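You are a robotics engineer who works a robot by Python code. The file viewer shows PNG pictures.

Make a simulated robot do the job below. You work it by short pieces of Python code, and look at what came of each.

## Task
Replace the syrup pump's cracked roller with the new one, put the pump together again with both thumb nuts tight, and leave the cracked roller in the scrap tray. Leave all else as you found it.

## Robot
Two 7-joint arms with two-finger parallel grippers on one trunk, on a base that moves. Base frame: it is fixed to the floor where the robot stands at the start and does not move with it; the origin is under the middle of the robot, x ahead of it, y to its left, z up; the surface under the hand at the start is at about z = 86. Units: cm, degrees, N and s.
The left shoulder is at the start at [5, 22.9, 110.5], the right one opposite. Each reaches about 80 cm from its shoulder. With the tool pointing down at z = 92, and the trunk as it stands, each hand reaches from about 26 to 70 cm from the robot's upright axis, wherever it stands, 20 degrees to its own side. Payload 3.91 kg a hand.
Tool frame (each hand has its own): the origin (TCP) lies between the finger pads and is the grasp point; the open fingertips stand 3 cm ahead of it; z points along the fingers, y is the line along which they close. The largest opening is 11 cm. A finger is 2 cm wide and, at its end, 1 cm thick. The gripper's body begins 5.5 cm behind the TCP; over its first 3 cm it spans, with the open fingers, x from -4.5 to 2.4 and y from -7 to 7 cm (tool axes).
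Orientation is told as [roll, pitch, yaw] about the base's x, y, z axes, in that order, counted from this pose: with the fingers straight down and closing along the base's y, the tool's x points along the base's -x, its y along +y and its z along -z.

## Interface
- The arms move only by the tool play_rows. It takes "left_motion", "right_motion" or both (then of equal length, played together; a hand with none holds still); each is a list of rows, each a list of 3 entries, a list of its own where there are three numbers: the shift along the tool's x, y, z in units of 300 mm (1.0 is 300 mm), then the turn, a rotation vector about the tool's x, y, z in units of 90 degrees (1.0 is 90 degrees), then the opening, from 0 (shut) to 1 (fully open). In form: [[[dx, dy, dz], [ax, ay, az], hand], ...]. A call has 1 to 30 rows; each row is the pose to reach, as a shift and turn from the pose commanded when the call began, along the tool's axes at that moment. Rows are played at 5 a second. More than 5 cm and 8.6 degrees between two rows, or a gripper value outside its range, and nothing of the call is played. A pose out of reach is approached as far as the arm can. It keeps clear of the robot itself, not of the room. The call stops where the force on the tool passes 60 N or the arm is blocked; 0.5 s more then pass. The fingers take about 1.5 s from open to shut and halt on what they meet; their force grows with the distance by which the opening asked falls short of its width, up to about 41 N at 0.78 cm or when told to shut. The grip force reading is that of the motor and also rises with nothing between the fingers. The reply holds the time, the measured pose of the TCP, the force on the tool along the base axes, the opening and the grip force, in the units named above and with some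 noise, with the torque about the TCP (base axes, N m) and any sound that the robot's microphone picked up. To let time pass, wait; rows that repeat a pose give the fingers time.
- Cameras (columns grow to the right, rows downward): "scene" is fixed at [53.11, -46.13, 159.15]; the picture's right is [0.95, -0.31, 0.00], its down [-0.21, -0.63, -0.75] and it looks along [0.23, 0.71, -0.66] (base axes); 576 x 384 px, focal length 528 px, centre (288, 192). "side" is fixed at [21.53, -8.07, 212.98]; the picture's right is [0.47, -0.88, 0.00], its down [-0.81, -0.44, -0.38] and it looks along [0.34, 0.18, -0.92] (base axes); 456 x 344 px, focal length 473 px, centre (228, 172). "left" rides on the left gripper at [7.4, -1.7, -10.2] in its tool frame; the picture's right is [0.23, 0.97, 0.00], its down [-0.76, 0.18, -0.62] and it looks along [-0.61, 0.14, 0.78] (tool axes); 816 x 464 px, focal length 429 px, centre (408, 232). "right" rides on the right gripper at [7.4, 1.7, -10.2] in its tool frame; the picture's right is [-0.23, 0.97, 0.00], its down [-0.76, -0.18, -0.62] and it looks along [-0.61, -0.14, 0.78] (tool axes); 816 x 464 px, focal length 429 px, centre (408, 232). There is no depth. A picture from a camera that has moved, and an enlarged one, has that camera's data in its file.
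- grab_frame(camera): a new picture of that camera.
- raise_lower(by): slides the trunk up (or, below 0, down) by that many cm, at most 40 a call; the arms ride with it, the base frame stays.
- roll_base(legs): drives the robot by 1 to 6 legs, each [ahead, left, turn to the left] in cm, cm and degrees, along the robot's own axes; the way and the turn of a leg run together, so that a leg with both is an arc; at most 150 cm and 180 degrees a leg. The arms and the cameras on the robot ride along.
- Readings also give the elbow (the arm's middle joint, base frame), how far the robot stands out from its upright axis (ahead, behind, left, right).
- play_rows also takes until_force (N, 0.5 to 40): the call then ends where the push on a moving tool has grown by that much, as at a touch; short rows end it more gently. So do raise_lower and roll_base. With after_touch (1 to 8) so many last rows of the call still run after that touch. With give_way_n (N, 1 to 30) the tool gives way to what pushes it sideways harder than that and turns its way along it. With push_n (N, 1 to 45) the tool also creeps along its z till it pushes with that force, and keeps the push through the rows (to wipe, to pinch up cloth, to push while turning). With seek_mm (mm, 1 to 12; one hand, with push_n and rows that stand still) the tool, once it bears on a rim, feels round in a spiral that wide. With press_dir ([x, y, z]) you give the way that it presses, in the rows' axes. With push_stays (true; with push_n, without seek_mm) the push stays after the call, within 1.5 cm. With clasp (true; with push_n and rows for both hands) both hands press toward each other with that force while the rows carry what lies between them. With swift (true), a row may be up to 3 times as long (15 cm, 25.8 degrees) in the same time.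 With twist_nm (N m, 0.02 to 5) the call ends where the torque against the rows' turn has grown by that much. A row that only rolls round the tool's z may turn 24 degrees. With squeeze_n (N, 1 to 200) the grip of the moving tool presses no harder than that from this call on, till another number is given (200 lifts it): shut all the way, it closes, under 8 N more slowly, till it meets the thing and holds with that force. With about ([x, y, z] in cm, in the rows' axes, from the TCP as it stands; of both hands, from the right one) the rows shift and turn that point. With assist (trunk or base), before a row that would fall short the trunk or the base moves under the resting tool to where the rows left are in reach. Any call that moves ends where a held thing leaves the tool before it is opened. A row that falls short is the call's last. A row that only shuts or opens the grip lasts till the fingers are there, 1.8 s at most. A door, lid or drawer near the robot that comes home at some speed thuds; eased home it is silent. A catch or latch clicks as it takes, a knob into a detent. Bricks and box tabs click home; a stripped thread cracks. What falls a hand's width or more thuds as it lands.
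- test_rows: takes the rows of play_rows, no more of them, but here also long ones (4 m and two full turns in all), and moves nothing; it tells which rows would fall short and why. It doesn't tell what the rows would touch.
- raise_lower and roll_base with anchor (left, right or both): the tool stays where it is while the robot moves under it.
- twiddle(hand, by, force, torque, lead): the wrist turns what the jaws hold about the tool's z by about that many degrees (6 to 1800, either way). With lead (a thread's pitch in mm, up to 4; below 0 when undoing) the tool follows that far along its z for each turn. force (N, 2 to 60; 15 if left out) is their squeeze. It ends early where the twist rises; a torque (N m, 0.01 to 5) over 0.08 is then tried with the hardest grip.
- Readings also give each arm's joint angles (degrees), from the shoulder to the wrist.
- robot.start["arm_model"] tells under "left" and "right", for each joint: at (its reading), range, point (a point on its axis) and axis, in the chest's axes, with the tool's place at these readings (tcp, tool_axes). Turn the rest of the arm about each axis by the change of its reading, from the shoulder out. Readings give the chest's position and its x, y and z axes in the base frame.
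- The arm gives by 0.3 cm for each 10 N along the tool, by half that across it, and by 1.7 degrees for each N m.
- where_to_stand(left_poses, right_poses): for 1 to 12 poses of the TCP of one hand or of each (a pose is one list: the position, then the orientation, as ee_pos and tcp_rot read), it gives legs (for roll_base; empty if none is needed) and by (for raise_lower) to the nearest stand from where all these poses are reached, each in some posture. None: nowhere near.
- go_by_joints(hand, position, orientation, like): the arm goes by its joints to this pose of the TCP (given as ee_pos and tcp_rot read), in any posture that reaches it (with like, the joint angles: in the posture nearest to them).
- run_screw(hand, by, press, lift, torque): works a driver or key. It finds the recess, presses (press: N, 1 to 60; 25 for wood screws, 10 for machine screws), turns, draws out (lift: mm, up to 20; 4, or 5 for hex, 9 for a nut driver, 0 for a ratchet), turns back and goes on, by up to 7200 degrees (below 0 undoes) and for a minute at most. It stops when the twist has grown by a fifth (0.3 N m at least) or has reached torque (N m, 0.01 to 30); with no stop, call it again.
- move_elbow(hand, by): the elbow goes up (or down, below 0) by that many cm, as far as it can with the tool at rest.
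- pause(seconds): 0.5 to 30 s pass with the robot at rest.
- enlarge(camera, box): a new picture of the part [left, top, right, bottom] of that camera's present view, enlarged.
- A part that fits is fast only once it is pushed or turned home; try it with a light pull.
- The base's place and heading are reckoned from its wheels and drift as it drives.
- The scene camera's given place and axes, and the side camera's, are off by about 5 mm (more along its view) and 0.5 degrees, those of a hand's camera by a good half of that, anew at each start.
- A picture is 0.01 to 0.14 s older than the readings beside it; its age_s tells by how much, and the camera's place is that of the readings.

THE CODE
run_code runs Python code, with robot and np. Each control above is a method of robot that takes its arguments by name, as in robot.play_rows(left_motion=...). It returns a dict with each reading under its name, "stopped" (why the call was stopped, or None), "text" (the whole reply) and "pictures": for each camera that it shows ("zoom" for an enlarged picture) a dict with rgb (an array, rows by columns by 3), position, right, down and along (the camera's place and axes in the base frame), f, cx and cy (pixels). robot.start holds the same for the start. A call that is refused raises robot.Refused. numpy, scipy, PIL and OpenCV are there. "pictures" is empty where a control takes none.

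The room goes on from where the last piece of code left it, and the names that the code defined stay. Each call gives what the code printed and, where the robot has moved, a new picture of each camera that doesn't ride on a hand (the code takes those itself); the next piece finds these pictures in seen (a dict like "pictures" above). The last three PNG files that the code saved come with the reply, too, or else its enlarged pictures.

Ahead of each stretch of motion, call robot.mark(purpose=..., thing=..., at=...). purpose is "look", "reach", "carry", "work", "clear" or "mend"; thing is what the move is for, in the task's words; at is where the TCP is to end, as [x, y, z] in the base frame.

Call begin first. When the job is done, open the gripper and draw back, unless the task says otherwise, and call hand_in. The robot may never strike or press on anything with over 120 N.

Request:
begin()

```text
The code runs in /workdir/runs/start0.
t: 0.0
left_ee_pos: [36.65, 37.82, 115.43]
left_tcp_rot: [-0.1, 0.0, 0.1]
left_force: [-0.3, -0.4, 0.6]
left_ft_torque: [0.0, -0.05, 0.01]
left_grip_width: 11.01
left_grip_force: 0.0
left_joint angles: [-7.5, 124.0, 27.5, 99.5, 126.8, -99.7, 23.5]
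left_elbow: [8.74, 48.1, 127.96]
right_ee_pos: [45.78, 1.41, 114.88]
right_tcp_rot: [-0.1, 0.0, -0.1]
right_force: [-0.5, -1.1, 0.5]
right_ft_torque: [0.02, 0.02, -0.01]
right_grip_width: 11.0
right_grip_force: 0.0
right_joint angles: [108.8, 4.1, -71.7, 67.7, -78.9, 114.7, -110.9]
right_elbow: [34.09, -23.42, 121.13]
trunk travel left (down, up): [-32.5, 17.8]
robot x, y, heading: [0.17, 0.09, 0.1]
stands out: [50.2, 29.5, 55.3, 30.1]
chest position: [0.02, 0.02, 110.47]
chest axes: [[1.0, 0.0, 0.0], [0.0, 1.0, 0.0], [0.0, 0.0, 1.0]]
at 0 s; pictures: scene, side
```

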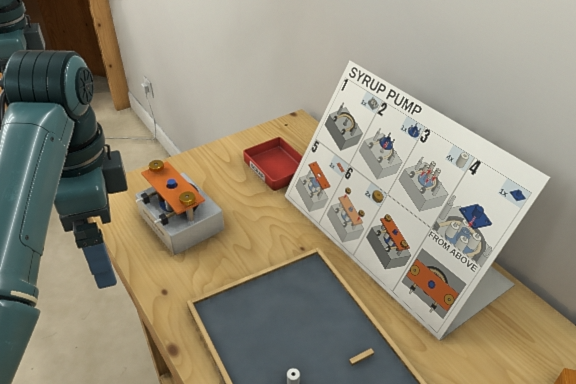

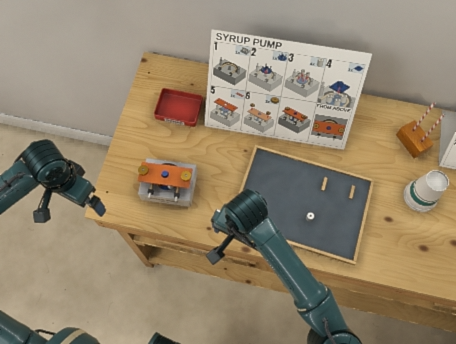

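```python
from PIL import Image
import json
def save(p,name):
    Image.fromarray(np.asarray(p['rgb']).astype(np.uint8)).save(name)
def zoom(cam,box,name):
    r=robot.enlarge(camera=cam,box=box)
    p=r['pictures']['zoom']; save(p,name); return p
z=zoom('scene',[280,50,560,340],'a.png')
print({k:v for k,v in z.items() if k!='rgb'}, z['rgb'].shape)
z2=zoom('side',[200,20,380,155],'b.png')
z3=zoom('scene',[120,145,240,265],'c.png')
print({k:v for k,v in robot.start.items() if k not in('pictures','text')})
```

```text
{'position': array([ 53.11, -46.13, 159.15]), 'right': array([ 0.9502, -0.3115,  0.    ]), 'down': array([-0.2055, -0.6269, -0.7515]), 'along': array([ 0.2341,  0.7141, -0.6597]), 'f': 698.5, 'cx': 194.6, 'cy': 188.0, 'age_s': 0.084} (384, 576, 3)
{'stopped': None, 't': 0.0, 'left_ee_pos': [36.65, 37.82, 115.43], 'left_tcp_rot': [-0.1, 0.0, 0.1], 'left_force': [-0.3, -0.4, 0.6], 'left_ft_torque': [0.0, -0.05, 0.01], 'left_grip_width': 11.01, 'left_grip_force': 0.0, 'left_joint angles': [-7.5, 124.0, 27.5, 99.5, 126.8, -99.7, 23.5], 'left_elbow': [8.74, 48.1, 127.96], 'right_ee_pos': [45.78, 1.41, 114.88], 'right_tcp_rot': [-0.1, 0.0, -0.1], 'right_force': [-0.5, -1.1, 0.5], 'right_ft_torque': [0.02, 0.02, -0.01], 'right_grip_width': 11.0, 'right_grip_force': 0.0, 'right_joint angles': [108.8, 4.1, -71.7, 67.7, -78.9, 114.7, -110.9], 'right_elbow': [34.09, -23.42, 121.13], 'trunk travel left (down, up)': [-32.5, 17.8], 'robot x, y, heading': [0.17, 0.09, 0.1], 'stands out': [50.2, 29.5, 55.3, 30.1], 'chest position': [0.02, 0.02, 110.47], 'chest axes': [[1.0, 0.0, 0.0], [0.0, 1.0, 0.0], [0.0, 0.0, 1.0]], 'arm_model': {'left': {'at': [-7.49, 123.97, 27.51, 99.55, 126.76, -99.69, 23.51], 'range': [[-66.0, 170.0], [-23.0, 147.0], [-147.0, 147.0], [2.0, 144.0], [-164.0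, 164.0], [-115.0, 115.0], [-172.0, 172.0]], 'point': [[5.0, 16.46, 0.0], [5.0, 22.9, 0.0], [5.68, 30.61, 5.15], [9.12, 48.09, 17.7], [18.25, 45.88, 20.5], [36.7, 37.88, 23.94], [36.7, 37.88, 18.44]], 'axis': [[0.0, -1.0, 0.0], [0.9915, 0.0, -0.1303], [-0.0728, -0.8293, -0.554], [0.3621, 0.4956, -0.7895], [-0.9044, 0.392, -0.1686], [-0.3977, -0.9175, -0.0002], [-0.0004, -0.0001, 1.0]], 'slides': [False, False, False, False, False, False, False], 'tcp': [36.71, 37.88, 4.94], 'tool_axes': [[-1.0, -0.0014, -0.0004], [-0.0014, 1.0, 0.0001], [0.0004, 0.0001, -1.0]]}, 'right': {'at': [108.77, 4.07, -71.69, 67.66, -78.86, 114.65, -110.92], 'range': [[-66.0, 170.0], [-23.0, 147.0], [-147.0, 147.0], [2.0, 144.0], [-164.0, 164.0], [-115.0, 115.0], [-172.0, 172.0]], 'point': [[5.0, -16.46, 0.0], [5.0, -22.9, 0.0], [13.78, -23.56, 2.99], [34.2, -23.21, 10.59], [39.09, -15.91, 14.95], [45.71, 1.41, 23.46], [45.71, 1.41, 17.96]], 'axis': [[0.0, -1.0, 0.0], [0.3218, 0.0, -0.9468], [0.9444, -0.0709, 0.321], [-0.3266, -0.3133, 0.8917], [0.3245, 0.8489, 0.4172], [-0.9341, 0.357, 0.0], [0.0, 0.0, -1.0]], 'slides': [False, False, False, False, False, False, False], 'tcp': [45.71, 1.41, 4.46], 'tool_axes': [[-1.0, 0.0, 0.0], [0.0, 1.0, 0.0], [0.0, 0.0, -1.0]]}}}
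at 0 s; pictures: a.png, b.png, c.png
```

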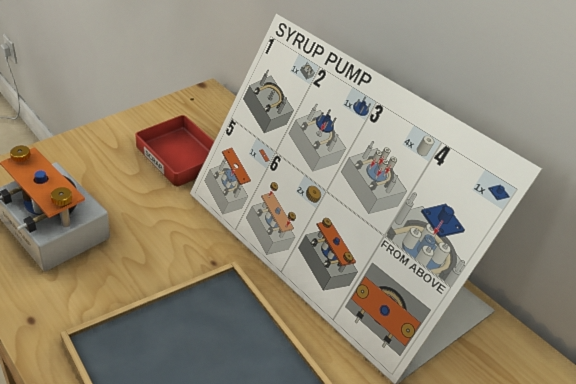

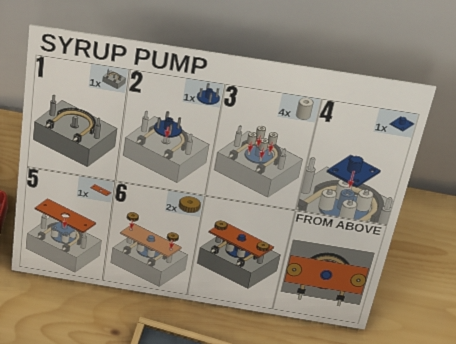

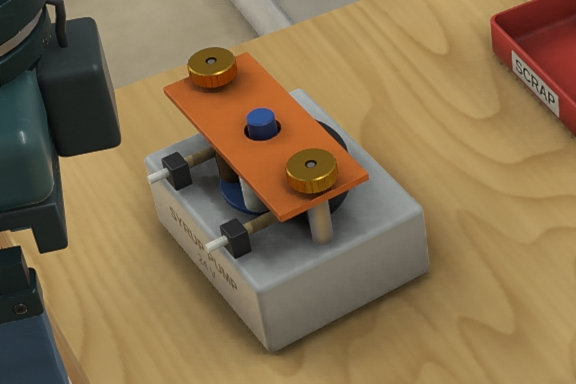

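```python
z=zoom('side',[205,42,290,100],'a.png')
z=zoom('side',[280,50,365,115],'b.png')
z=zoom('side',[202,85,285,140],'c.png')
```

```text
at 0 s; pictures: a.png, b.png, c.png
```

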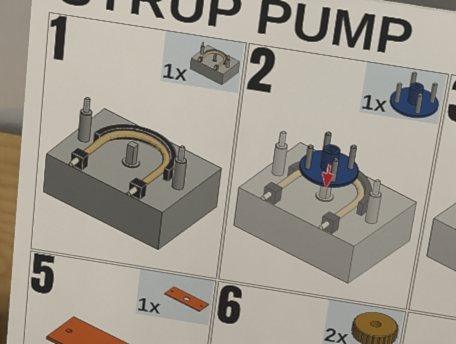

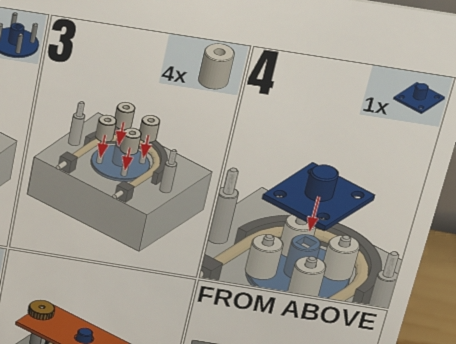

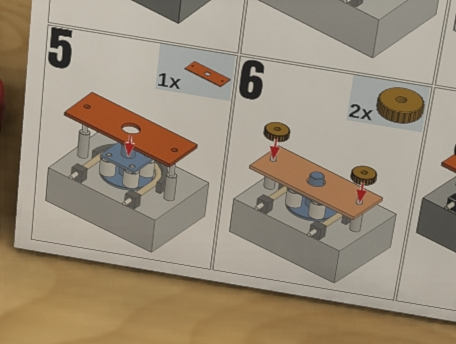

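```python
z=zoom('scene',[395,135,480,220],'a.png')
z=zoom('scene',[425,175,535,260],'b.png')
z=zoom('scene',[315,85,425,190],'c.png')
```

```text
at 0 s; pictures: a.png, b.png, c.png
```

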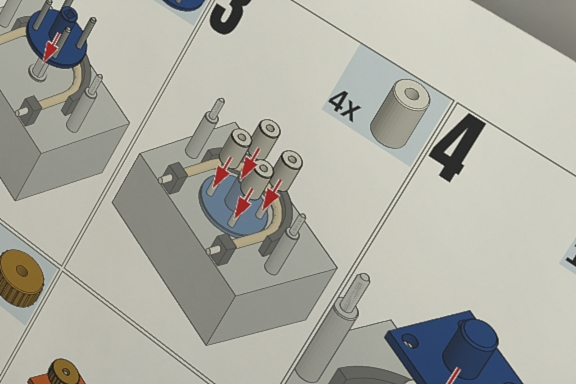

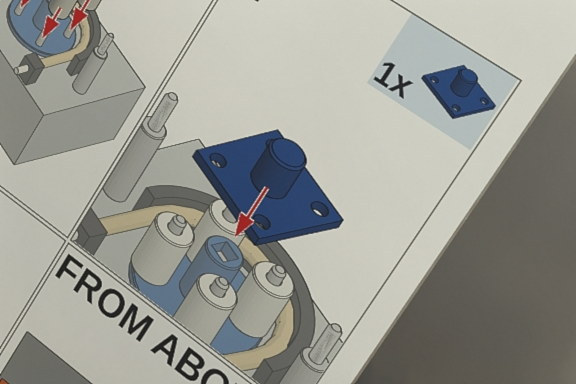

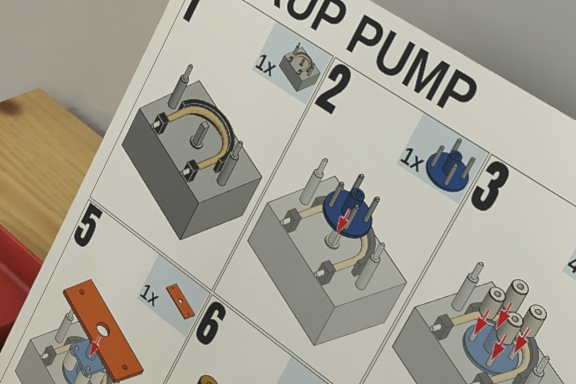

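```python
zs_pump=zoom('side',[128,153,204,211],'a.png')
zs_mat=zoom('side',[235,140,385,270],'b.png')
zc_mat=zoom('scene',[270,310,390,384],'c.png')
```

```text
at 0 s; pictures: a.png, b.png, c.png
```

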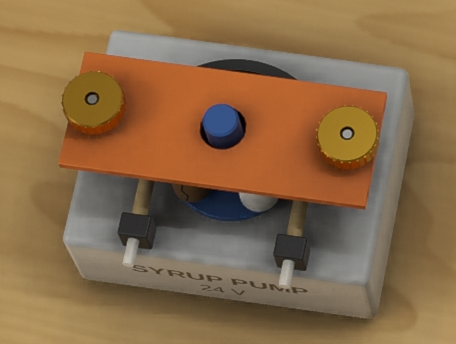

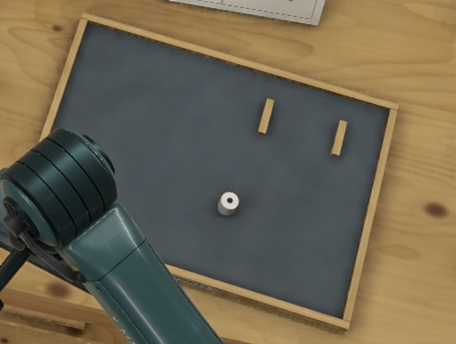

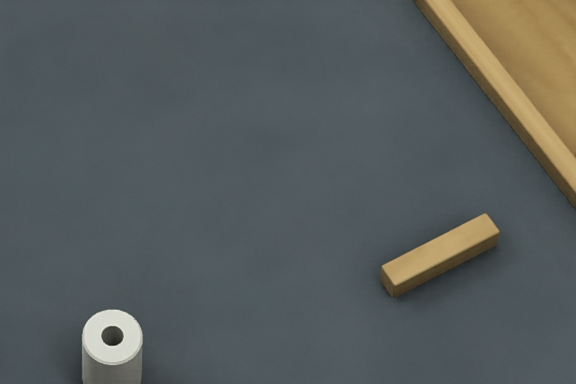

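```python
from scipy.spatial.transform import Rotation as Rot
np.set_printoptions(precision=2,suppress=True,linewidth=150)
def ray(p,u,v):
    d=np.array(p['along'])+np.array(p['right'])*(u-p['cx'])/p['f']+np.array(p['down'])*(v-p['cy'])/p['f']
    return np.array(p['position'],float),d/np.linalg.norm(d)
def tri(*obs):
    A=np.zeros((3,3));b=np.zeros(3);rs=[]
    for p,u,v in obs:
        o,d=ray(p,u,v);M=np.eye(3)-np.outer(d,d);A+=M;b+=M@o;rs.append((o,M))
    x=np.linalg.solve(A,b)
    return x,[round(float(np.linalg.norm(M@(x-o))),2) for o,M in rs]
def onz(p,u,v,z):
    o,d=ray(p,u,v);return o+d*(z-o[2])/d[2]
def proj(p,X):
    d=np.array(X,float)-np.array(p['position']);a=d@np.array(p['along'])
    return np.array([p['cx']+p['f']*(d@np.array(p['right']))/a,p['cy']+p['f']*(d@np.array(p['down']))/a]).T
zc_pump=z3
for n,a,b in [('nutL',(211.5,61),(91.5,98.5)),('nutR',(311,163.5),(347,133)),('knob',(260.5,117),(220,119)),
 ('plate FL',(164,89),(59,164)),('plate FR',(280,218),(365,204)),('plate BR',(369,175),(386,92)),('plate BL',(246,53),(85,52)),
 ('box FR top',(260,291),(377,287)),('box FR bot',(272,351),(375,319)),('box BR top',(424,206),(410,69))]:
    print(n,*tri((zc_pump,*a),(zs_pump,*b)))
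print('roller',*tri((zc_mat,112,335),(zs_mat,229.5,200.5)))
print('rest1',*tri((zc_mat,440,249),(zs_mat,266.5,115)))
for c in('left','right'):
    r=robot.grab_frame(camera=c);save(r['pictures'][c],c+'.png')
print(r['text'])
```

```text
nutL [53.65 34.63 98.37] [0.21, 0.21]
nutR [57.55 23.77 98.52] [0.21, 0.21]
knob [55.61 29.22 97.96] [0.18, 0.18]
plate FL [50.68 34.75 96.93] [0.21, 0.21]
plate FR [55.41 21.76 96.99] [0.13, 0.13]
plate BR [60.56 23.64 96.97] [0.18, 0.18]
plate BL [55.77 36.59 97.03] [0.16, 0.16]
box FR top [53.44 20.28 93.33] [0.31, 0.31]
box FR bot [53.43 20.83 87.95] [0.29, 0.29]
box BR top [63.43 24.29 93.19] [0.23, 0.23]
roller [65.69 -9.57 91.07] [0.24, 0.24]
rest1 [76.55 -9.16 89.66] [0.13, 0.13]
taken
at 0 s; pictures: left.png, right.png
```

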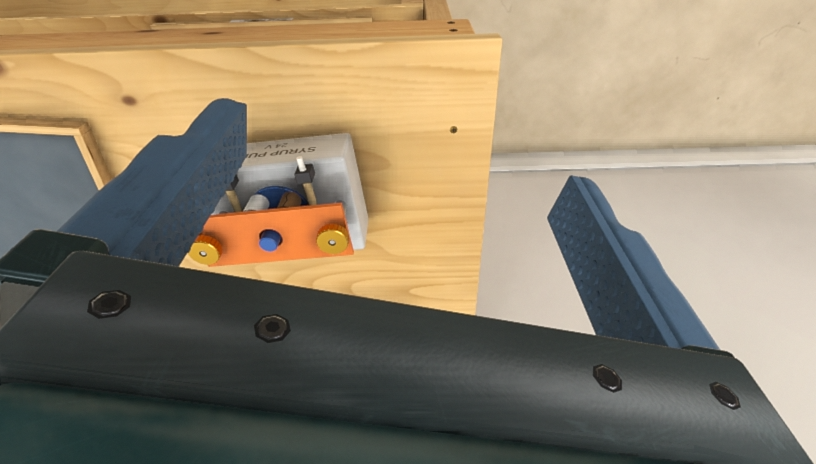

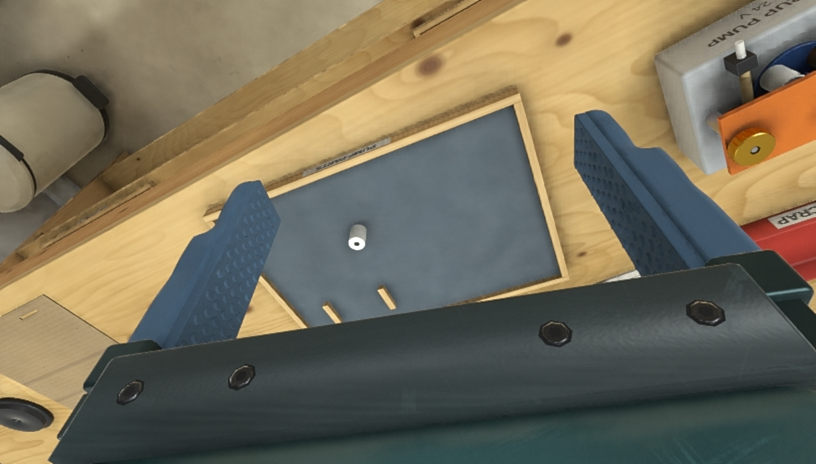

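```python
zl0=zoom('left',[170,120,400,280],'a.png')
zr0=zoom('right',[640,0,816,180],'b.png')
zr1=zoom('right',[290,210,440,330],'c.png')
print({k:v for k,v in zl0.items() if k!='rgb'})
```

```text
{'position': array([ 29.47,  36.07, 125.67]), 'right': array([-0.23,  0.97, -0.  ]), 'down': array([0.76, 0.18, 0.62]), 'along': array([ 0.61,  0.14, -0.78]), 'f': 1243.8, 'cx': 764.7, 'cy': 324.8, 'age_s': 0.027}
at 0 s; pictures: a.png, b.png, c.png
```

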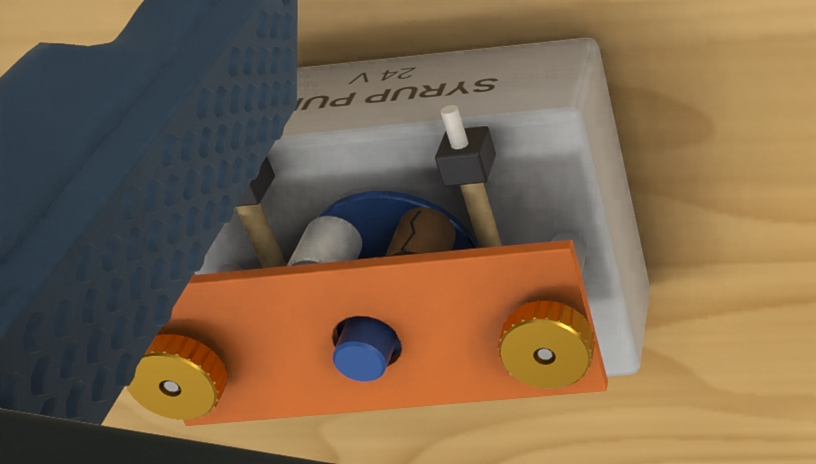

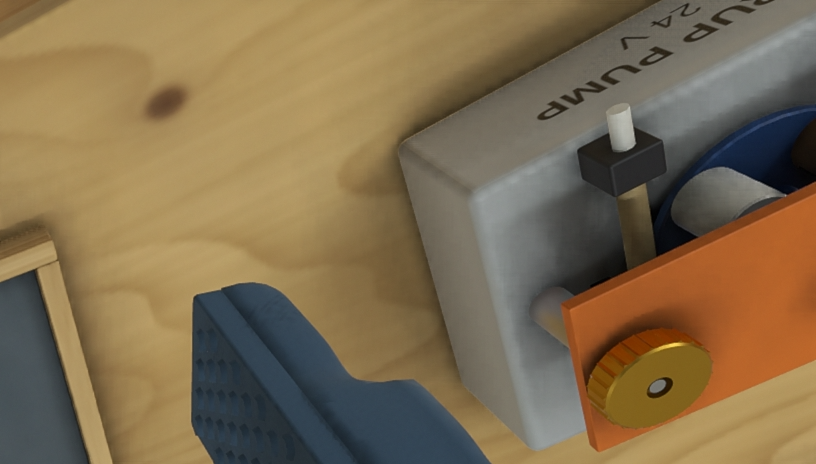

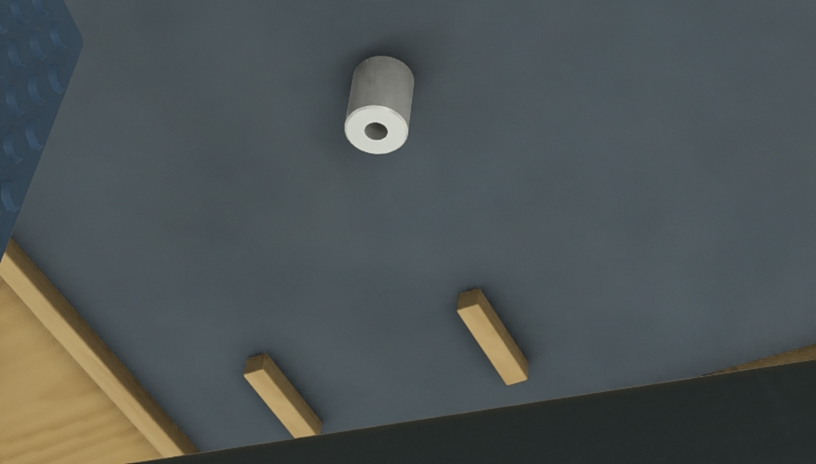

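```python
O={'nutL':[(zc_pump,211.5,61),(zs_pump,91.5,98.5),(zl0,544.5,355.5)],
'nutR':[(zc_pump,311,163.5),(zs_pump,347,133),(zl0,170.5,387.5),(zr0,659.5,387)],
'knob':[(zc_pump,260.5,117),(zs_pump,220,119),(zl0,359.5,362)],
'pFL':[(zc_pump,164,89),(zs_pump,59,164),(zl0,573.5,248)],
'pFR':[(zc_pump,280,218),(zs_pump,365,204),(zr0,569,310)],
'pBR':[(zc_pump,369,175),(zs_pump,386,92),(zl0,187,425),(zr0,598,451)],
'pBL':[(zc_pump,246,53),(zs_pump,85,52),(zl0,608,390)],
'roller':[(zc_mat,112,335),(zs_mat,229.5,200.5),(zr1,376,130.5)],
'rest1':[(zc_mat,440,249),(zs_mat,266.5,115),(zr1,493,344)]}
for n,o in O.items():
    print(n,*tri(*o))
print('hand only',tri(*O['nutR'][2:]),tri(*O['pBR'][2:]))
print('rest1 ends',tri((zc_mat,387,275),(zs_mat,263,131),(zr1,468,307)),tri((zc_mat,493,223),(zs_mat,270.5,99),(zr1,517,382)))
print('rest2 near',tri((zs_mat,336.5,153),(zr1,254,372)))
side0=robot.start['pictures']['side'];scene0=robot.start['pictures']['scene']
for n,uv in [('matNL',(240,195)),('matFL',(255,146)),('matFR',(374,179)),('matNR',(356,263)),('tableNL',(84,216)),('tableN2',(456,297)),('tableFL',(144,52)),('boardL',(205,126)),('boardR',(345,150)),('tray',(178,108))]:
    print(n,onz(side0,*uv,87.7))
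print('rest2',onz(zs_mat,340,137,89.66),onz(zs_mat,266.5,115,89.66))
```

```text
nutL [53.69 35.02 97.93] [0.25, 0.3, 0.15]
nutR [57.79 24.12 97.76] [0.43, 0.28, 0.27, 0.4]
knob [55.69 29.65 97.41] [0.26, 0.31, 0.16]
pFL [50.74 35.23 96.42] [0.24, 0.36, 0.19]
pFR [55.43 21.6  97.02] [0.16, 0.2, 0.23]
pBR [60.79 23.96 96.3 ] [0.37, 0.24, 0.25, 0.36]
pBL [55.84 37.05 96.53] [0.21, 0.31, 0.18]
roller [65.94 -9.2  90.11] [0.27, 0.46, 0.26]
rest1 [76.95 -8.77 88.42] [0.3, 0.42, 0.27]
hand only (array([58.31, 24.15, 97.16]), [0.09, 0.09]) (array([61.31, 23.99, 95.74]), [0.06, 0.06])
rest1 ends (array([75.04, -9.12, 88.49]), [0.29, 0.48, 0.3]) (array([78.89, -8.44, 88.42]), [0.3, 0.39, 0.24])
rest2 near (array([ 77.24, -17.33,  87.2 ]), [0.26, 0.26])
matNL [62.79 10.34 87.7 ]
matFL [78.41 13.58 87.7 ]
matFR [ 85.22 -21.06  87.7 ]
matNR [ 60.45 -25.74  87.7 ]
tableNL [36.88 45.42 87.7 ]
tableN2 [ 64.52 -51.89  87.7 ]
tableFL [91.28 60.16 87.7 ]
boardL [77.21 29.77 87.7 ]
boardR [ 89.75 -10.21  87.7 ]
tray [78.7  40.03 87.7 ]
rest2 [ 77.8  -16.97  89.66] [76.41 -9.18 89.66]
at 0 s; pictures: none, as the robot has not moved
```

```python
za=zoom('side',[80,215,260,344],'a.png')
zb=zoom('side',[145,78,215,135],'b.png')
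zc=zoom('scene',[232,128,322,198],'c.png')
print(onz(side0,148,265,0), onz(side0,170,335,30),onz(side0,170,335,20))
for kw in [dict(left_poses=[[53.7,35,100,0,0,20],[79,40,92,0,0,20],[78.5,-13,90,0,0,10],[66,-9,91,0,0,20]]),
           dict(right_poses=[[53.7,35,100,0,0,20],[79,40,92,0,0,20],[78.5,-13,90,0,0,100],[66,-9,91,0,0,20]]),
           dict(left_poses=[[53.7,30,100,0,0,-25],[79,40,92,0,0,0]],right_poses=[[53.7,35,100,0,0,60],[78.5,-13,90,0,0,100],[66,-9,91,0,0,20]])]:
    r=robot.where_to_stand(**kw);print(r['text'])
```

```text
[42.32 44.14  0.  ] [21.39 16.02 30.  ] [21.38 17.34 20.  ]
legs: [[22.5, -7.5, 0.0], [0.0, 0.0, -30.0]]
by: 0.0
legs: [[15.0, 22.5, 0.0], [0.0, 0.0, 60.0]]
by: 0.0
legs: None
by: None
at 0 s; pictures: scene, side, a.png, b.png, c.png
```

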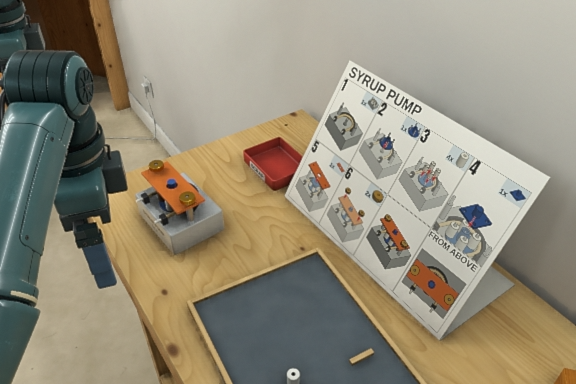

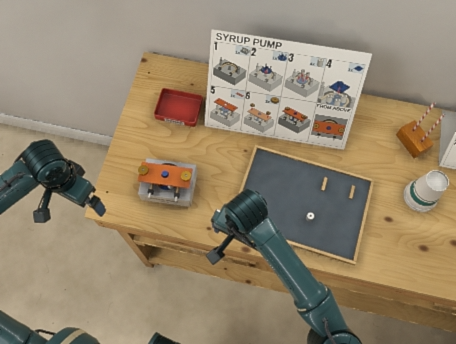

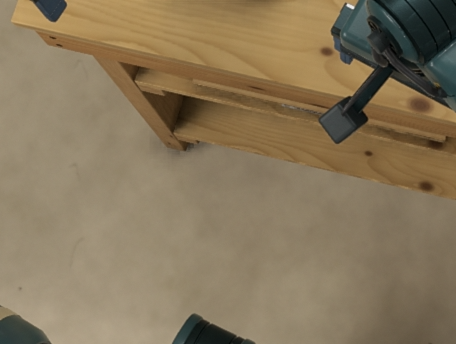

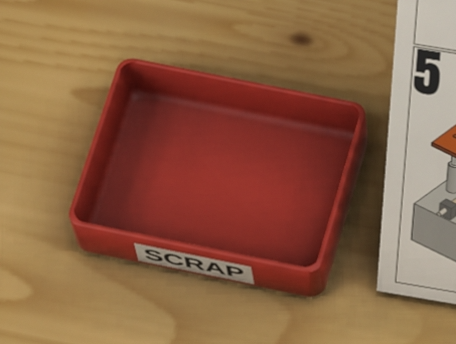

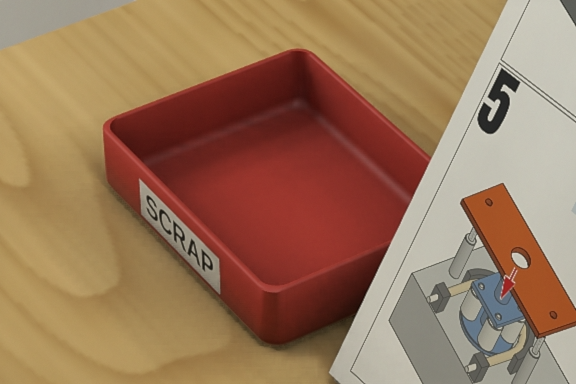

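```python
for n,a,b in [('NL',(105,123),(70,218)),('NR',(273,290),(323,270)),('FL',(299,48),(123,59))]:
    print(n,*tri((zc,*a),(zb,*b)))
print('board TL',tri((scene0,350,60),(side0,212,29)),'BL',tri((scene0,286,197),(side0,205,126)),'TR',tri((scene0,550,177),(side0,372,53)))
for i in range(3):
    r=robot.grab_frame(camera='left');p=r['pictures']['left']
    print([k for k in r], np.array2string(np.r_[p['position'],p['right'],p['along']],precision=4))
R0=np.diag([-1.,1,-1])
def Rof(rpy): return Rot.from_euler('xyz',rpy,degrees=True).as_matrix()@R0
def rpyof(R): return Rot.from_matrix(R@R0.T).as_euler('xyz',degrees=True)
def Rz(a): return Rot.from_euler('z',a,degrees=True).as_matrix()
def row(p0,Ra,p,R,g):
    return [list(map(float,Ra.T@(np.array(p)-p0)/30)),list(map(float,Rot.from_matrix(Ra.T@R).as_rotvec(degrees=True)/90)),float(g)]
p0=np.array(robot.start['left_ee_pos']);Ra=Rof([0,0,0])
T=[([54,35,105],-15),([54,35,99.3],-15),([58,24,99.3],-15),([63,5,90],-15),([56,29.5,98.5],-70),([56,29.5,104],-70),([78,-13,95],-80),([78,-13,90],-80),([54,30,97],-15),([54,30,104],-15),([77,40,97],-15),([77,40,91],-15),([66,-9,91],-15)]
for bx,by,h in [(12,-4,-35),(16,-7,-22),(22,-12,0)]:
    rows=[row(p0,Ra,Rz(-h)@(np.array(P)-[bx,by,0]),Rof([0,0,y-h]),1) for P,y in T]
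    print(bx,by,h,robot.test_rows(left_motion=rows)['text'])
pr=robot.grab_frame(camera='right')['pictures']['right']
print('bin',onz(pr,90,110,0),onz(pr,30,150,30))
```

```text
NL [72.5  44.33 90.29] [0.15, 0.15]
NR [75.61 31.76 90.88] [0.15, 0.15]
FL [81.37 46.71 90.41] [0.06, 0.06]
board TL (array([ 91.39,  34.31, 113.67]), [0.02, 0.02]) BL (array([77.43, 29.83, 87.65]), [0.18, 0.18]) TR (array([103.77,  -5.14, 113.86]), [0.1, 0.1])
['stopped', 'text', 'taken', 'pictures'] [ 29.47    36.07   125.67    -0.2303   0.9731  -0.0014   0.607    0.1425  -0.7818]
['stopped', 'text', 'taken', 'pictures'] [ 29.47    36.07   125.67    -0.2303   0.9731  -0.0014   0.607    0.1425  -0.7818]
['stopped', 'text', 'taken', 'pictures'] [ 29.47    36.07   125.67    -0.2303   0.9731  -0.0014   0.607    0.1425  -0.7818]
12 -4 -35 every row is in reach
16 -7 -22 every row is in reach
22 -12 0 left hand would fall short: row 7, 8, 9, 10, 13 (row 7: the arm would meet the other arm; short by 9.3 cm and 2.0 degrees; the last pose is in reach with the trunk moved by 5.0 cm; with assist the robot looks for a place from which the rows are in reach)
bin [  67.3  -102.92    0.  ] [ 65.94 -98.81  30.  ]
at 0 s; pictures: scene, side
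```

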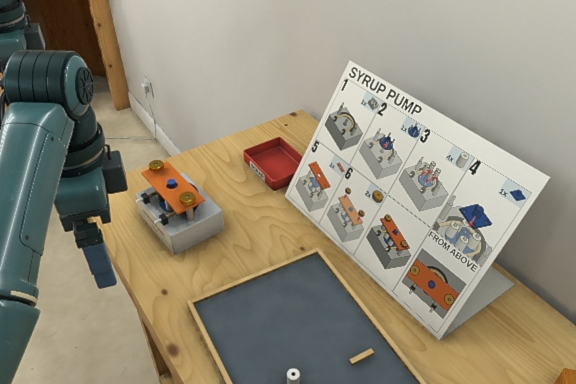

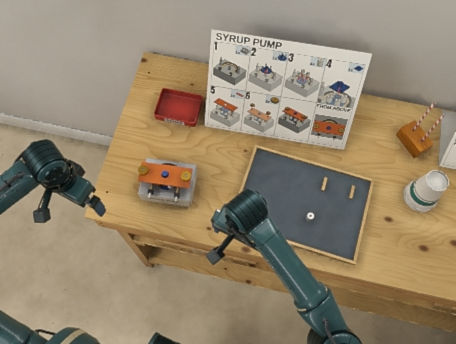

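```python
rows=[]
for s in np.linspace(.2,1,5):
    h=-35*s;b=np.array([12*s,-4.8*s*s,0])
    rows.append(row(p0,Ra,Rz(-h)@(p0-b),Rof([0,0,-h]),1))
t=robot.test_rows(left_motion=rows)['text'];print(t)
KEYS=['t','stopped','left_ee_pos','left_tcp_rot','left_force','left_ft_torque','left_grip_width','left_grip_force','left_joint angles','left_elbow']
def show(r):
    print(' | '.join(f"{k.replace('left_','')}={r.get(k)}" for k in KEYS))
cam_start=robot.grab_frame(camera='left')['pictures']['left']
if 'every row' in t:
    robot.mark(purpose='reach',thing='syrup pump',at=[36.7,37.8,115.4])
    r=robot.roll_base(legs=[[13,-1,-35]],anchor='left');print(r['text'])
    f1=robot.grab_frame(camera='left')['pictures']['left'];save(f1,'a.png');print(f1['position'])
```

```text
left hand would fall short: row 4, 5 (row 4: joint 2, 6 at its end (1 is at the shoulder); short by 2.7 cm and 2.0 degrees; another posture of the arm reaches the last pose; with assist the robot looks for a place from which the rows are in reach)
at 0 s; pictures: scene, side
```

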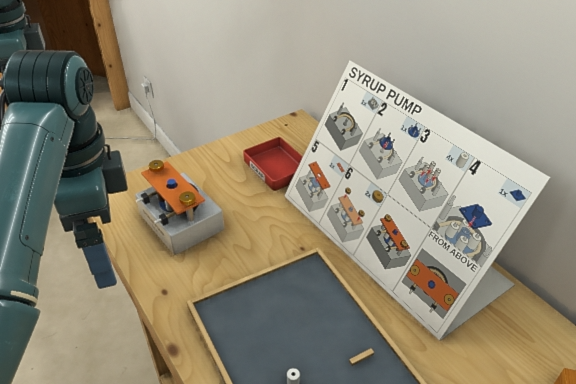

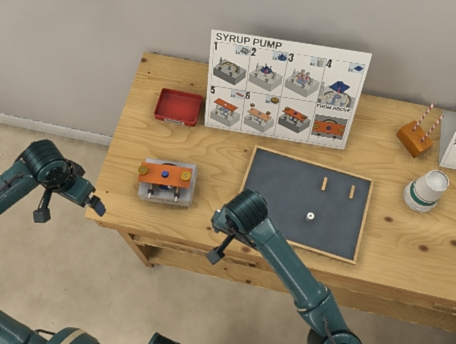

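```python
def seqtest(P1,y1,bx,by,H,T):
    rows=[row(p0,Ra,P1,Rof([0,0,y1]),1)]
    for s in np.linspace(.25,1,4):
        h=H*s;b=np.array([bx*s,by*s*s,0])
        rows.append(row(p0,Ra,Rz(-h)@(np.array(P1)-b),Rof([0,0,y1-h]),1))
    rows+=[row(p0,Ra,Rz(-H)@(np.array(P)-[bx,by,0]),Rof([0,0,y-H]),1) for P,y in T]
    print(bx,by,H,robot.test_rows(left_motion=rows)['text'])
T=[([54,35,99.3],-15),([54,35,104],-15),([63,5,98],-15),([63,5,90],-15),([56,29.5,105],-70),([56,29.5,98.5],-70),([78,-13,97],-80),([78,-13,90],-80),([54,30,104],-15),([54,30,97],-15),([77,40,99],-15),([77,40,90.5],-15),([66,-9,91],-15),([54,30,106],-15)]
seqtest([51,35.3,108],-15,12,-4.8,-35,T)
seqtest([51,35.3,108],-15,10.5,-5,-35,T)
seqtest([51,35.3,108],-15,13,-5,-30,T)
```

```text
12 -4.8 -35 every row is in reach
10.5 -5 -35 every row is in reach
13 -5 -30 every row is in reach
at 0 s; pictures: scene, side
```

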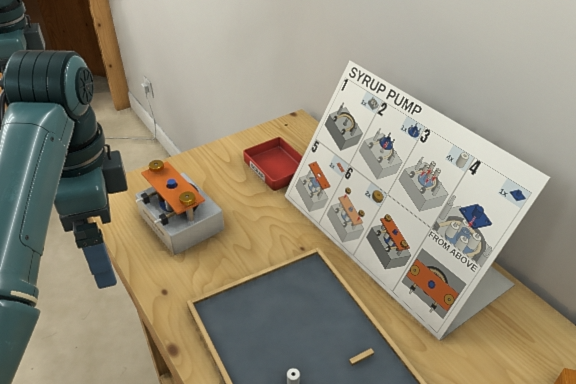

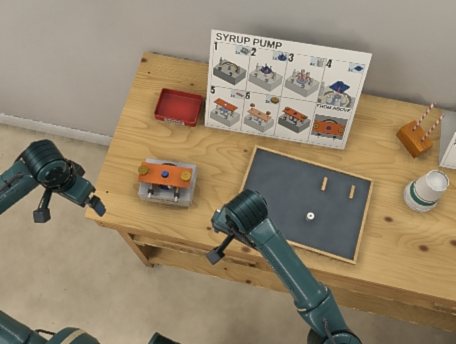

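```python
from scipy.spatial.transform import Slerp
from scipy.interpolate import PchipInterpolator
CMD={'p':np.array([36.73,37.86,115.43]),'R':Rof([0,0,0.05]),'g':1.0}
LOG=[]
def frame(name=None):
    p=robot.grab_frame(camera='left')['pictures']['left']
    if name: save(p,name)
    return p
def camR(p): return np.array([p['right'],p['down'],p['along']]).T
def rounded(pts,rad):
    out=[pts[0]]
    for i in range(1,len(pts)-1):
        a,b,c=pts[i-1],pts[i],pts[i+1]
        la,lc=np.linalg.norm(a-b),np.linalg.norm(c-b)
        s=b+(a-b)/la*min(rad,la*.5);e=b+(c-b)/lc*min(rad,lc*.5)
        for t in np.linspace(0,1,15): out.append((1-t)**2*s+2*t*(1-t)*b+t*t*e)
    out.append(pts[-1]);return np.array(out)
def plan(pts,rpy=None,w=None,v=3.2,rad=5,rs=(0,1),gs=(0,1),nmin=2,linear=False):
    p0,Ra,g0=CMD['p'],CMD['R'],CMD['g']
    R1=Ra if rpy is None else Rof(rpy); g1=g0 if w is None else w/11
    P=rounded([p0]+[np.array(q,float) for q in pts],rad)
    S=np.r_[0,np.cumsum(np.linalg.norm(np.diff(P,axis=0),axis=1))];L=S[-1]
    rv=Rot.from_matrix(Ra.T@R1).as_rotvec()
    for n in range(nmin,31):
        t=np.arange(0,n+1)/n;u=t if linear else .5-.5*np.cos(np.pi*t)
        Q=np.stack([np.interp(u*L,S,P[:,k]) for k in range(3)],1)
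        ur=np.clip((u-rs[0])/(rs[1]-rs[0]),0,1);ug=np.clip((u-gs[0])/(gs[1]-gs[0]),0,1)
        if np.diff(u).max()*L<=v and np.diff(ur).max()*np.degrees(np.linalg.norm(rv))<=8: break
    rows=[row(p0,Ra,Q[i],Ra@Rot.from_rotvec(rv*ur[i]).as_matrix(),g0+(g1-g0)*ug[i]) for i in range(1,n+1)]
    return rows,dict(p=Q[-1].copy(),R=R1,g=g1)
def go(pts,rpy=None,w=None,v=3.2,rad=5,rs=(0,1),gs=(0,1),nmin=2,linear=False,**kw):
    rows,new=plan(pts,rpy,w,v,rad,rs,gs,nmin,linear)
    t=robot.test_rows(left_motion=rows)['text']
    if 'every row' not in t: raise RuntimeError(t)
    r=robot.play_rows(left_motion=rows,**kw);CMD.update(new);show(r)
    LOG.append((r,frame(),dict(CMD)))
    return r
def grip(w,**kw):
    r=robot.play_rows(left_motion=[[[0,0,0],[0,0,0],w/11]],**kw);CMD['g']=w/11;show(r)
    LOG.append((r,frame(),dict(CMD)));return r
LOG.append((robot.start,cam_start,dict(CMD)))
zfa=zoom('left',[120,80,280,200],'x.png');zfb=zoom('left',[520,160,680,280],'x.png')
robot.mark(purpose='reach',thing='left thumb nut',at=[51,35.3,108])
r=go([[51,35.3,108]],[0,0,-15],w=4.6)
f1=frame('a.png')
r=robot.roll_base(legs=[[13,-1,-35]],anchor='left');print(r['text'])
f2=frame('b.png');LOG.append((r,f2,dict(CMD)));print(f1['position'],f2['position'])
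```

```text
t=2.2 | stopped=None | ee_pos=[51.04, 35.32, 107.9] | tcp_rot=[0.0, 0.1, -15.2] | force=[-0.7, 0.1, -0.6] | ft_torque=[0.01, -0.01, 0.01] | grip_width=4.56 | grip_force=0.0 | joint angles=[-41.5, 137.7, 39.8, 76.4, 125.7, -87.2, 2.4] | elbow=[22.09, 42.74, 127.12]
t: 4.8
left_ee_pos: [50.75, 35.32, 107.94]
left_tcp_rot: [-0.2, 0.1, -15.0]
left_force: [-0.8, -1.1, -0.1]
left_ft_torque: [-0.01, 0.02, 0.0]
left_grip_width: 4.56
left_grip_force: 0.0
left_joint angles: [-4.4, 103.8, 23.3, 100.8, 107.7, -105.3, 15.7]
left_elbow: [25.27, 48.38, 118.89]
right_ee_pos: [49.8, -10.76, 114.96]
right_tcp_rot: [0.0, 0.0, -14.1]
right_force: [0.3, 1.2, -0.3]
right_ft_torque: [0.04, -0.04, 0.01]
right_grip_width: 11.0
right_grip_force: 0.1
right_joint angles: [108.8, 4.1, -71.7, 67.7, -78.8, 114.6, -110.9]
right_elbow: [32.32, -32.01, 120.97]
trunk travel left (down, up): [-32.5, 17.8]
robot x, y, heading: [4.91, -1.22, -14.0]
stands out: [50.2, 29.5, 59.1, 30.1]
chest position: [5.13, -1.07, 110.46]
chest axes: [[0.97, -0.2431, 0.0004], [0.2431, 0.97, -0.0003], [-0.0003, 0.0004, 1.0]]
cut short: leg 1
[ 43.55  35.57 118.22] [ 43.42  35.53 118.14]
at 5 s; pictures: scene, side, x.png, a.png, b.png
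```

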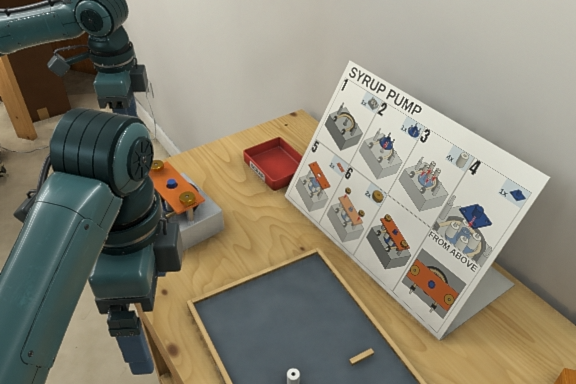

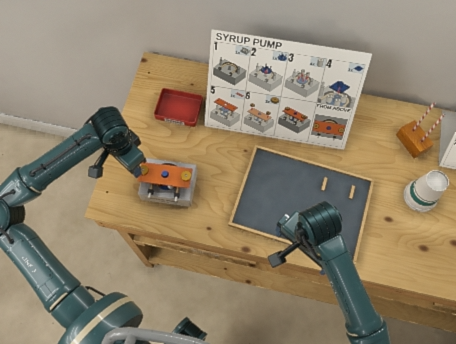

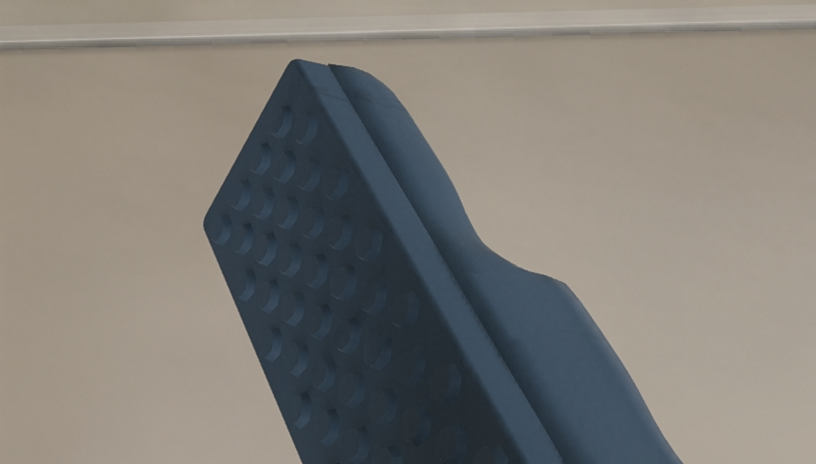

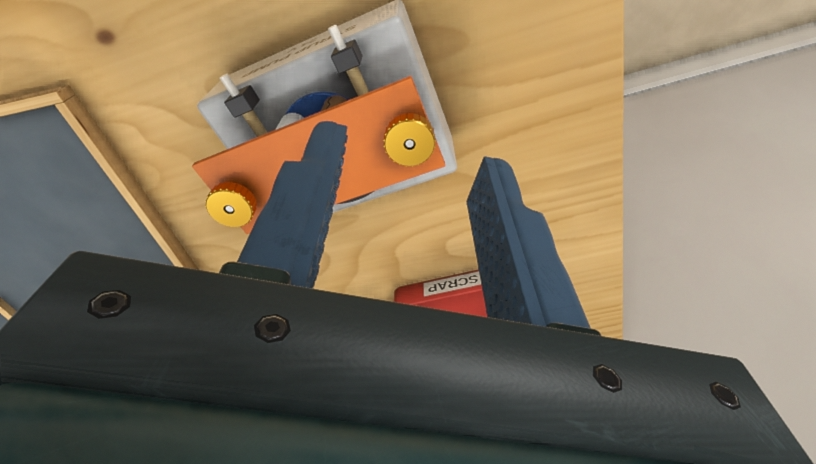

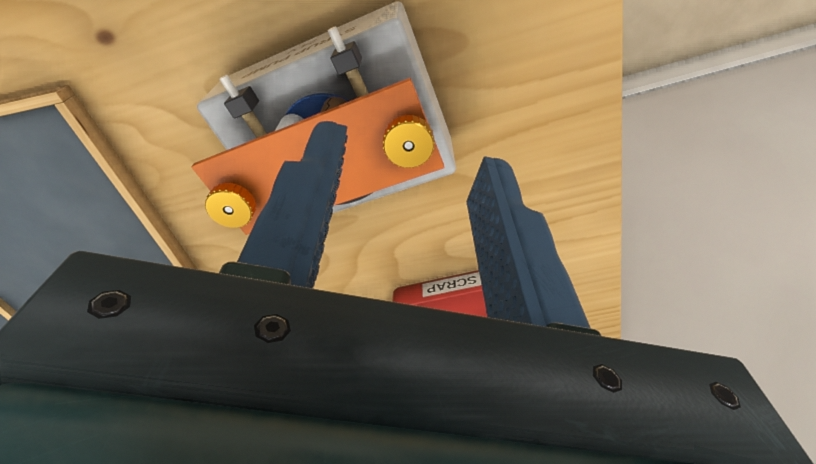

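```python
print(tri((zl0,544.5,355.5),(f1,409.5,144)),tri((zl0,170.5,387.5),(f1,229.5,209)))
z2a=zoom('left',[180,60,470,250],'x.png')
robot.mark(purpose='reach',thing='left thumb nut',at=[53.6,35.1,104])
r=go([[53.6,35.1,104]],[0,0,-15],v=2.5)
r=robot.roll_base(legs=[[7.8,-0.6,-21]],anchor='left');print(r['text'])
f3=frame('b.png');LOG.append((r,f3,dict(CMD)));print(LOG[-2][1]['position'],f3['position'])
```

```text
(array([54.  , 35.19, 97.48]), [0.05, 0.05]) (array([58.04, 24.26, 97.26]), [0.07, 0.07])
t=5.6 | stopped=None | ee_pos=[53.42, 34.96, 104.01] | tcp_rot=[0.0, 0.4, -15.0] | force=[0.5, 1.0, -0.8] | ft_torque=[-0.03, 0.02, -0.01] | grip_width=4.56 | grip_force=0.1 | joint angles=[-13.0, 106.4, 22.2, 98.6, 107.3, -96.1, 13.6] | elbow=[26.75, 47.65, 119.13]
t: 7.0
left_ee_pos: [53.43, 35.11, 104.06]
left_tcp_rot: [0.0, 0.3, -15.0]
left_force: [0.4, 0.3, -0.1]
left_ft_torque: [-0.01, -0.02, -0.01]
left_grip_width: 4.56
left_grip_force: 0.0
left_joint angles: [1.9, 91.9, 19.6, 102.7, 97.1, -110.8, 16.7]
left_elbow: [28.91, 47.94, 112.18]
right_ee_pos: [50.2, -13.69, 114.98]
right_tcp_rot: [0.0, 0.0, -17.3]
right_force: [0.4, 0.1, -0.3]
right_ft_torque: [0.0, 0.04, 0.0]
right_grip_width: 11.0
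right_grip_force: 0.1
right_joint angles: [108.8, 4.1, -71.7, 67.7, -78.9, 114.7, -110.9]
right_elbow: [31.85, -33.98, 121.19]
trunk travel left (down, up): [-32.5, 17.8]
robot x, y, heading: [6.02, -1.44, -17.0]
stands out: [50.2, 29.5, 59.3, 30.1]
chest position: [6.21, -1.55, 110.37]
chest axes: [[0.9554, -0.2953, -0.0001], [0.2953, 0.9554, 0.0], [0.0001, 0.0, 1.0]]
cut short: leg 1
[ 46.07  35.29 114.15] [ 46.02  35.28 114.22]
at 7 s; pictures: scene, side, x.png, b.png
```

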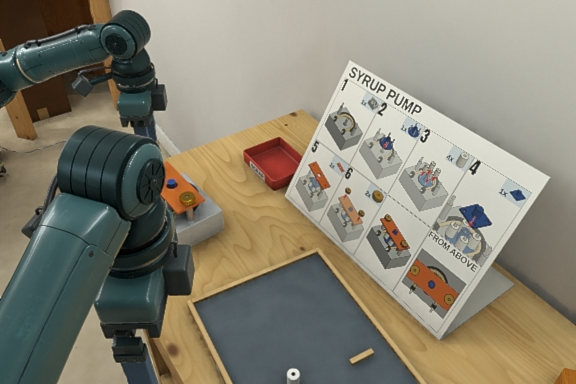

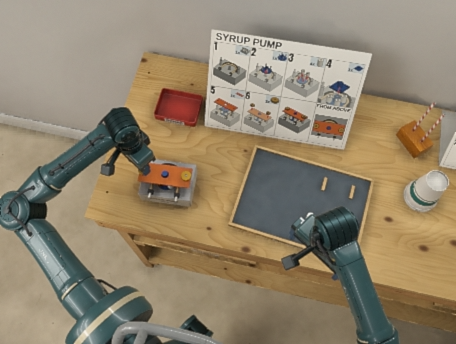

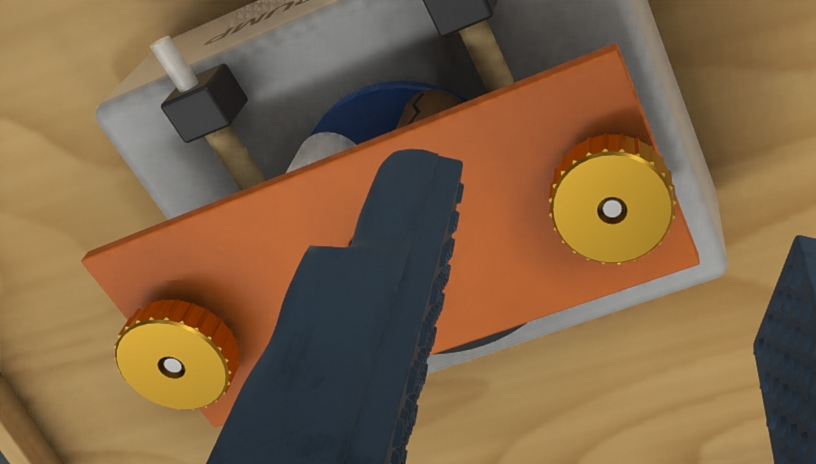

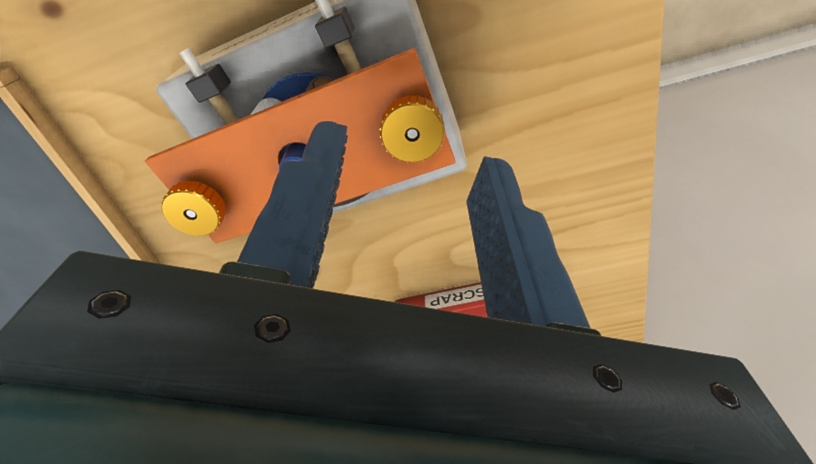

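```python
for r,p,c in LOG:
    R=Rof(r['left_tcp_rot']);t=np.array(r['left_ee_pos'])
    print(R.T@(p['position']-t),c['R'].T@(p['position']-c['p']),Rot.from_matrix(R.T@camR(p)).as_euler('xyz',degrees=True))
print(np.array2string(R0.T@camR(pr),precision=4),R0.T@(pr['position']-np.array([45.73,1.43,114.93])))
z3a=zoom('left',[290,80,520,215],'a.png')
z3b=zoom('left',[130,130,330,250],'b.png')
save(zfa,'c.png')
```

```text
[  7.18  -1.76 -10.24] [  7.26  -1.78 -10.24] [-38.6    0.02  76.79]
[  7.31  -1.72 -10.31] [  7.27  -1.67 -10.22] [-38.45  -0.1   76.87]
[  7.15  -1.73 -10.18] [  7.38  -1.74 -10.14] [-38.63   0.07  76.91]
[  7.26  -1.58 -10.09] [  7.32  -1.77 -10.15] [-38.56   0.05  76.79]
[  7.25  -1.75 -10.12] [  7.37  -1.79 -10.22] [-38.51  -0.04  76.71]
[[-0.227  -0.7619 -0.6066]
 [ 0.9738 -0.1776 -0.1414]
 [ 0.     -0.6229  0.7822]] [  7.32   1.66 -10.18]
at 7 s; pictures: a.png, b.png, c.png
```

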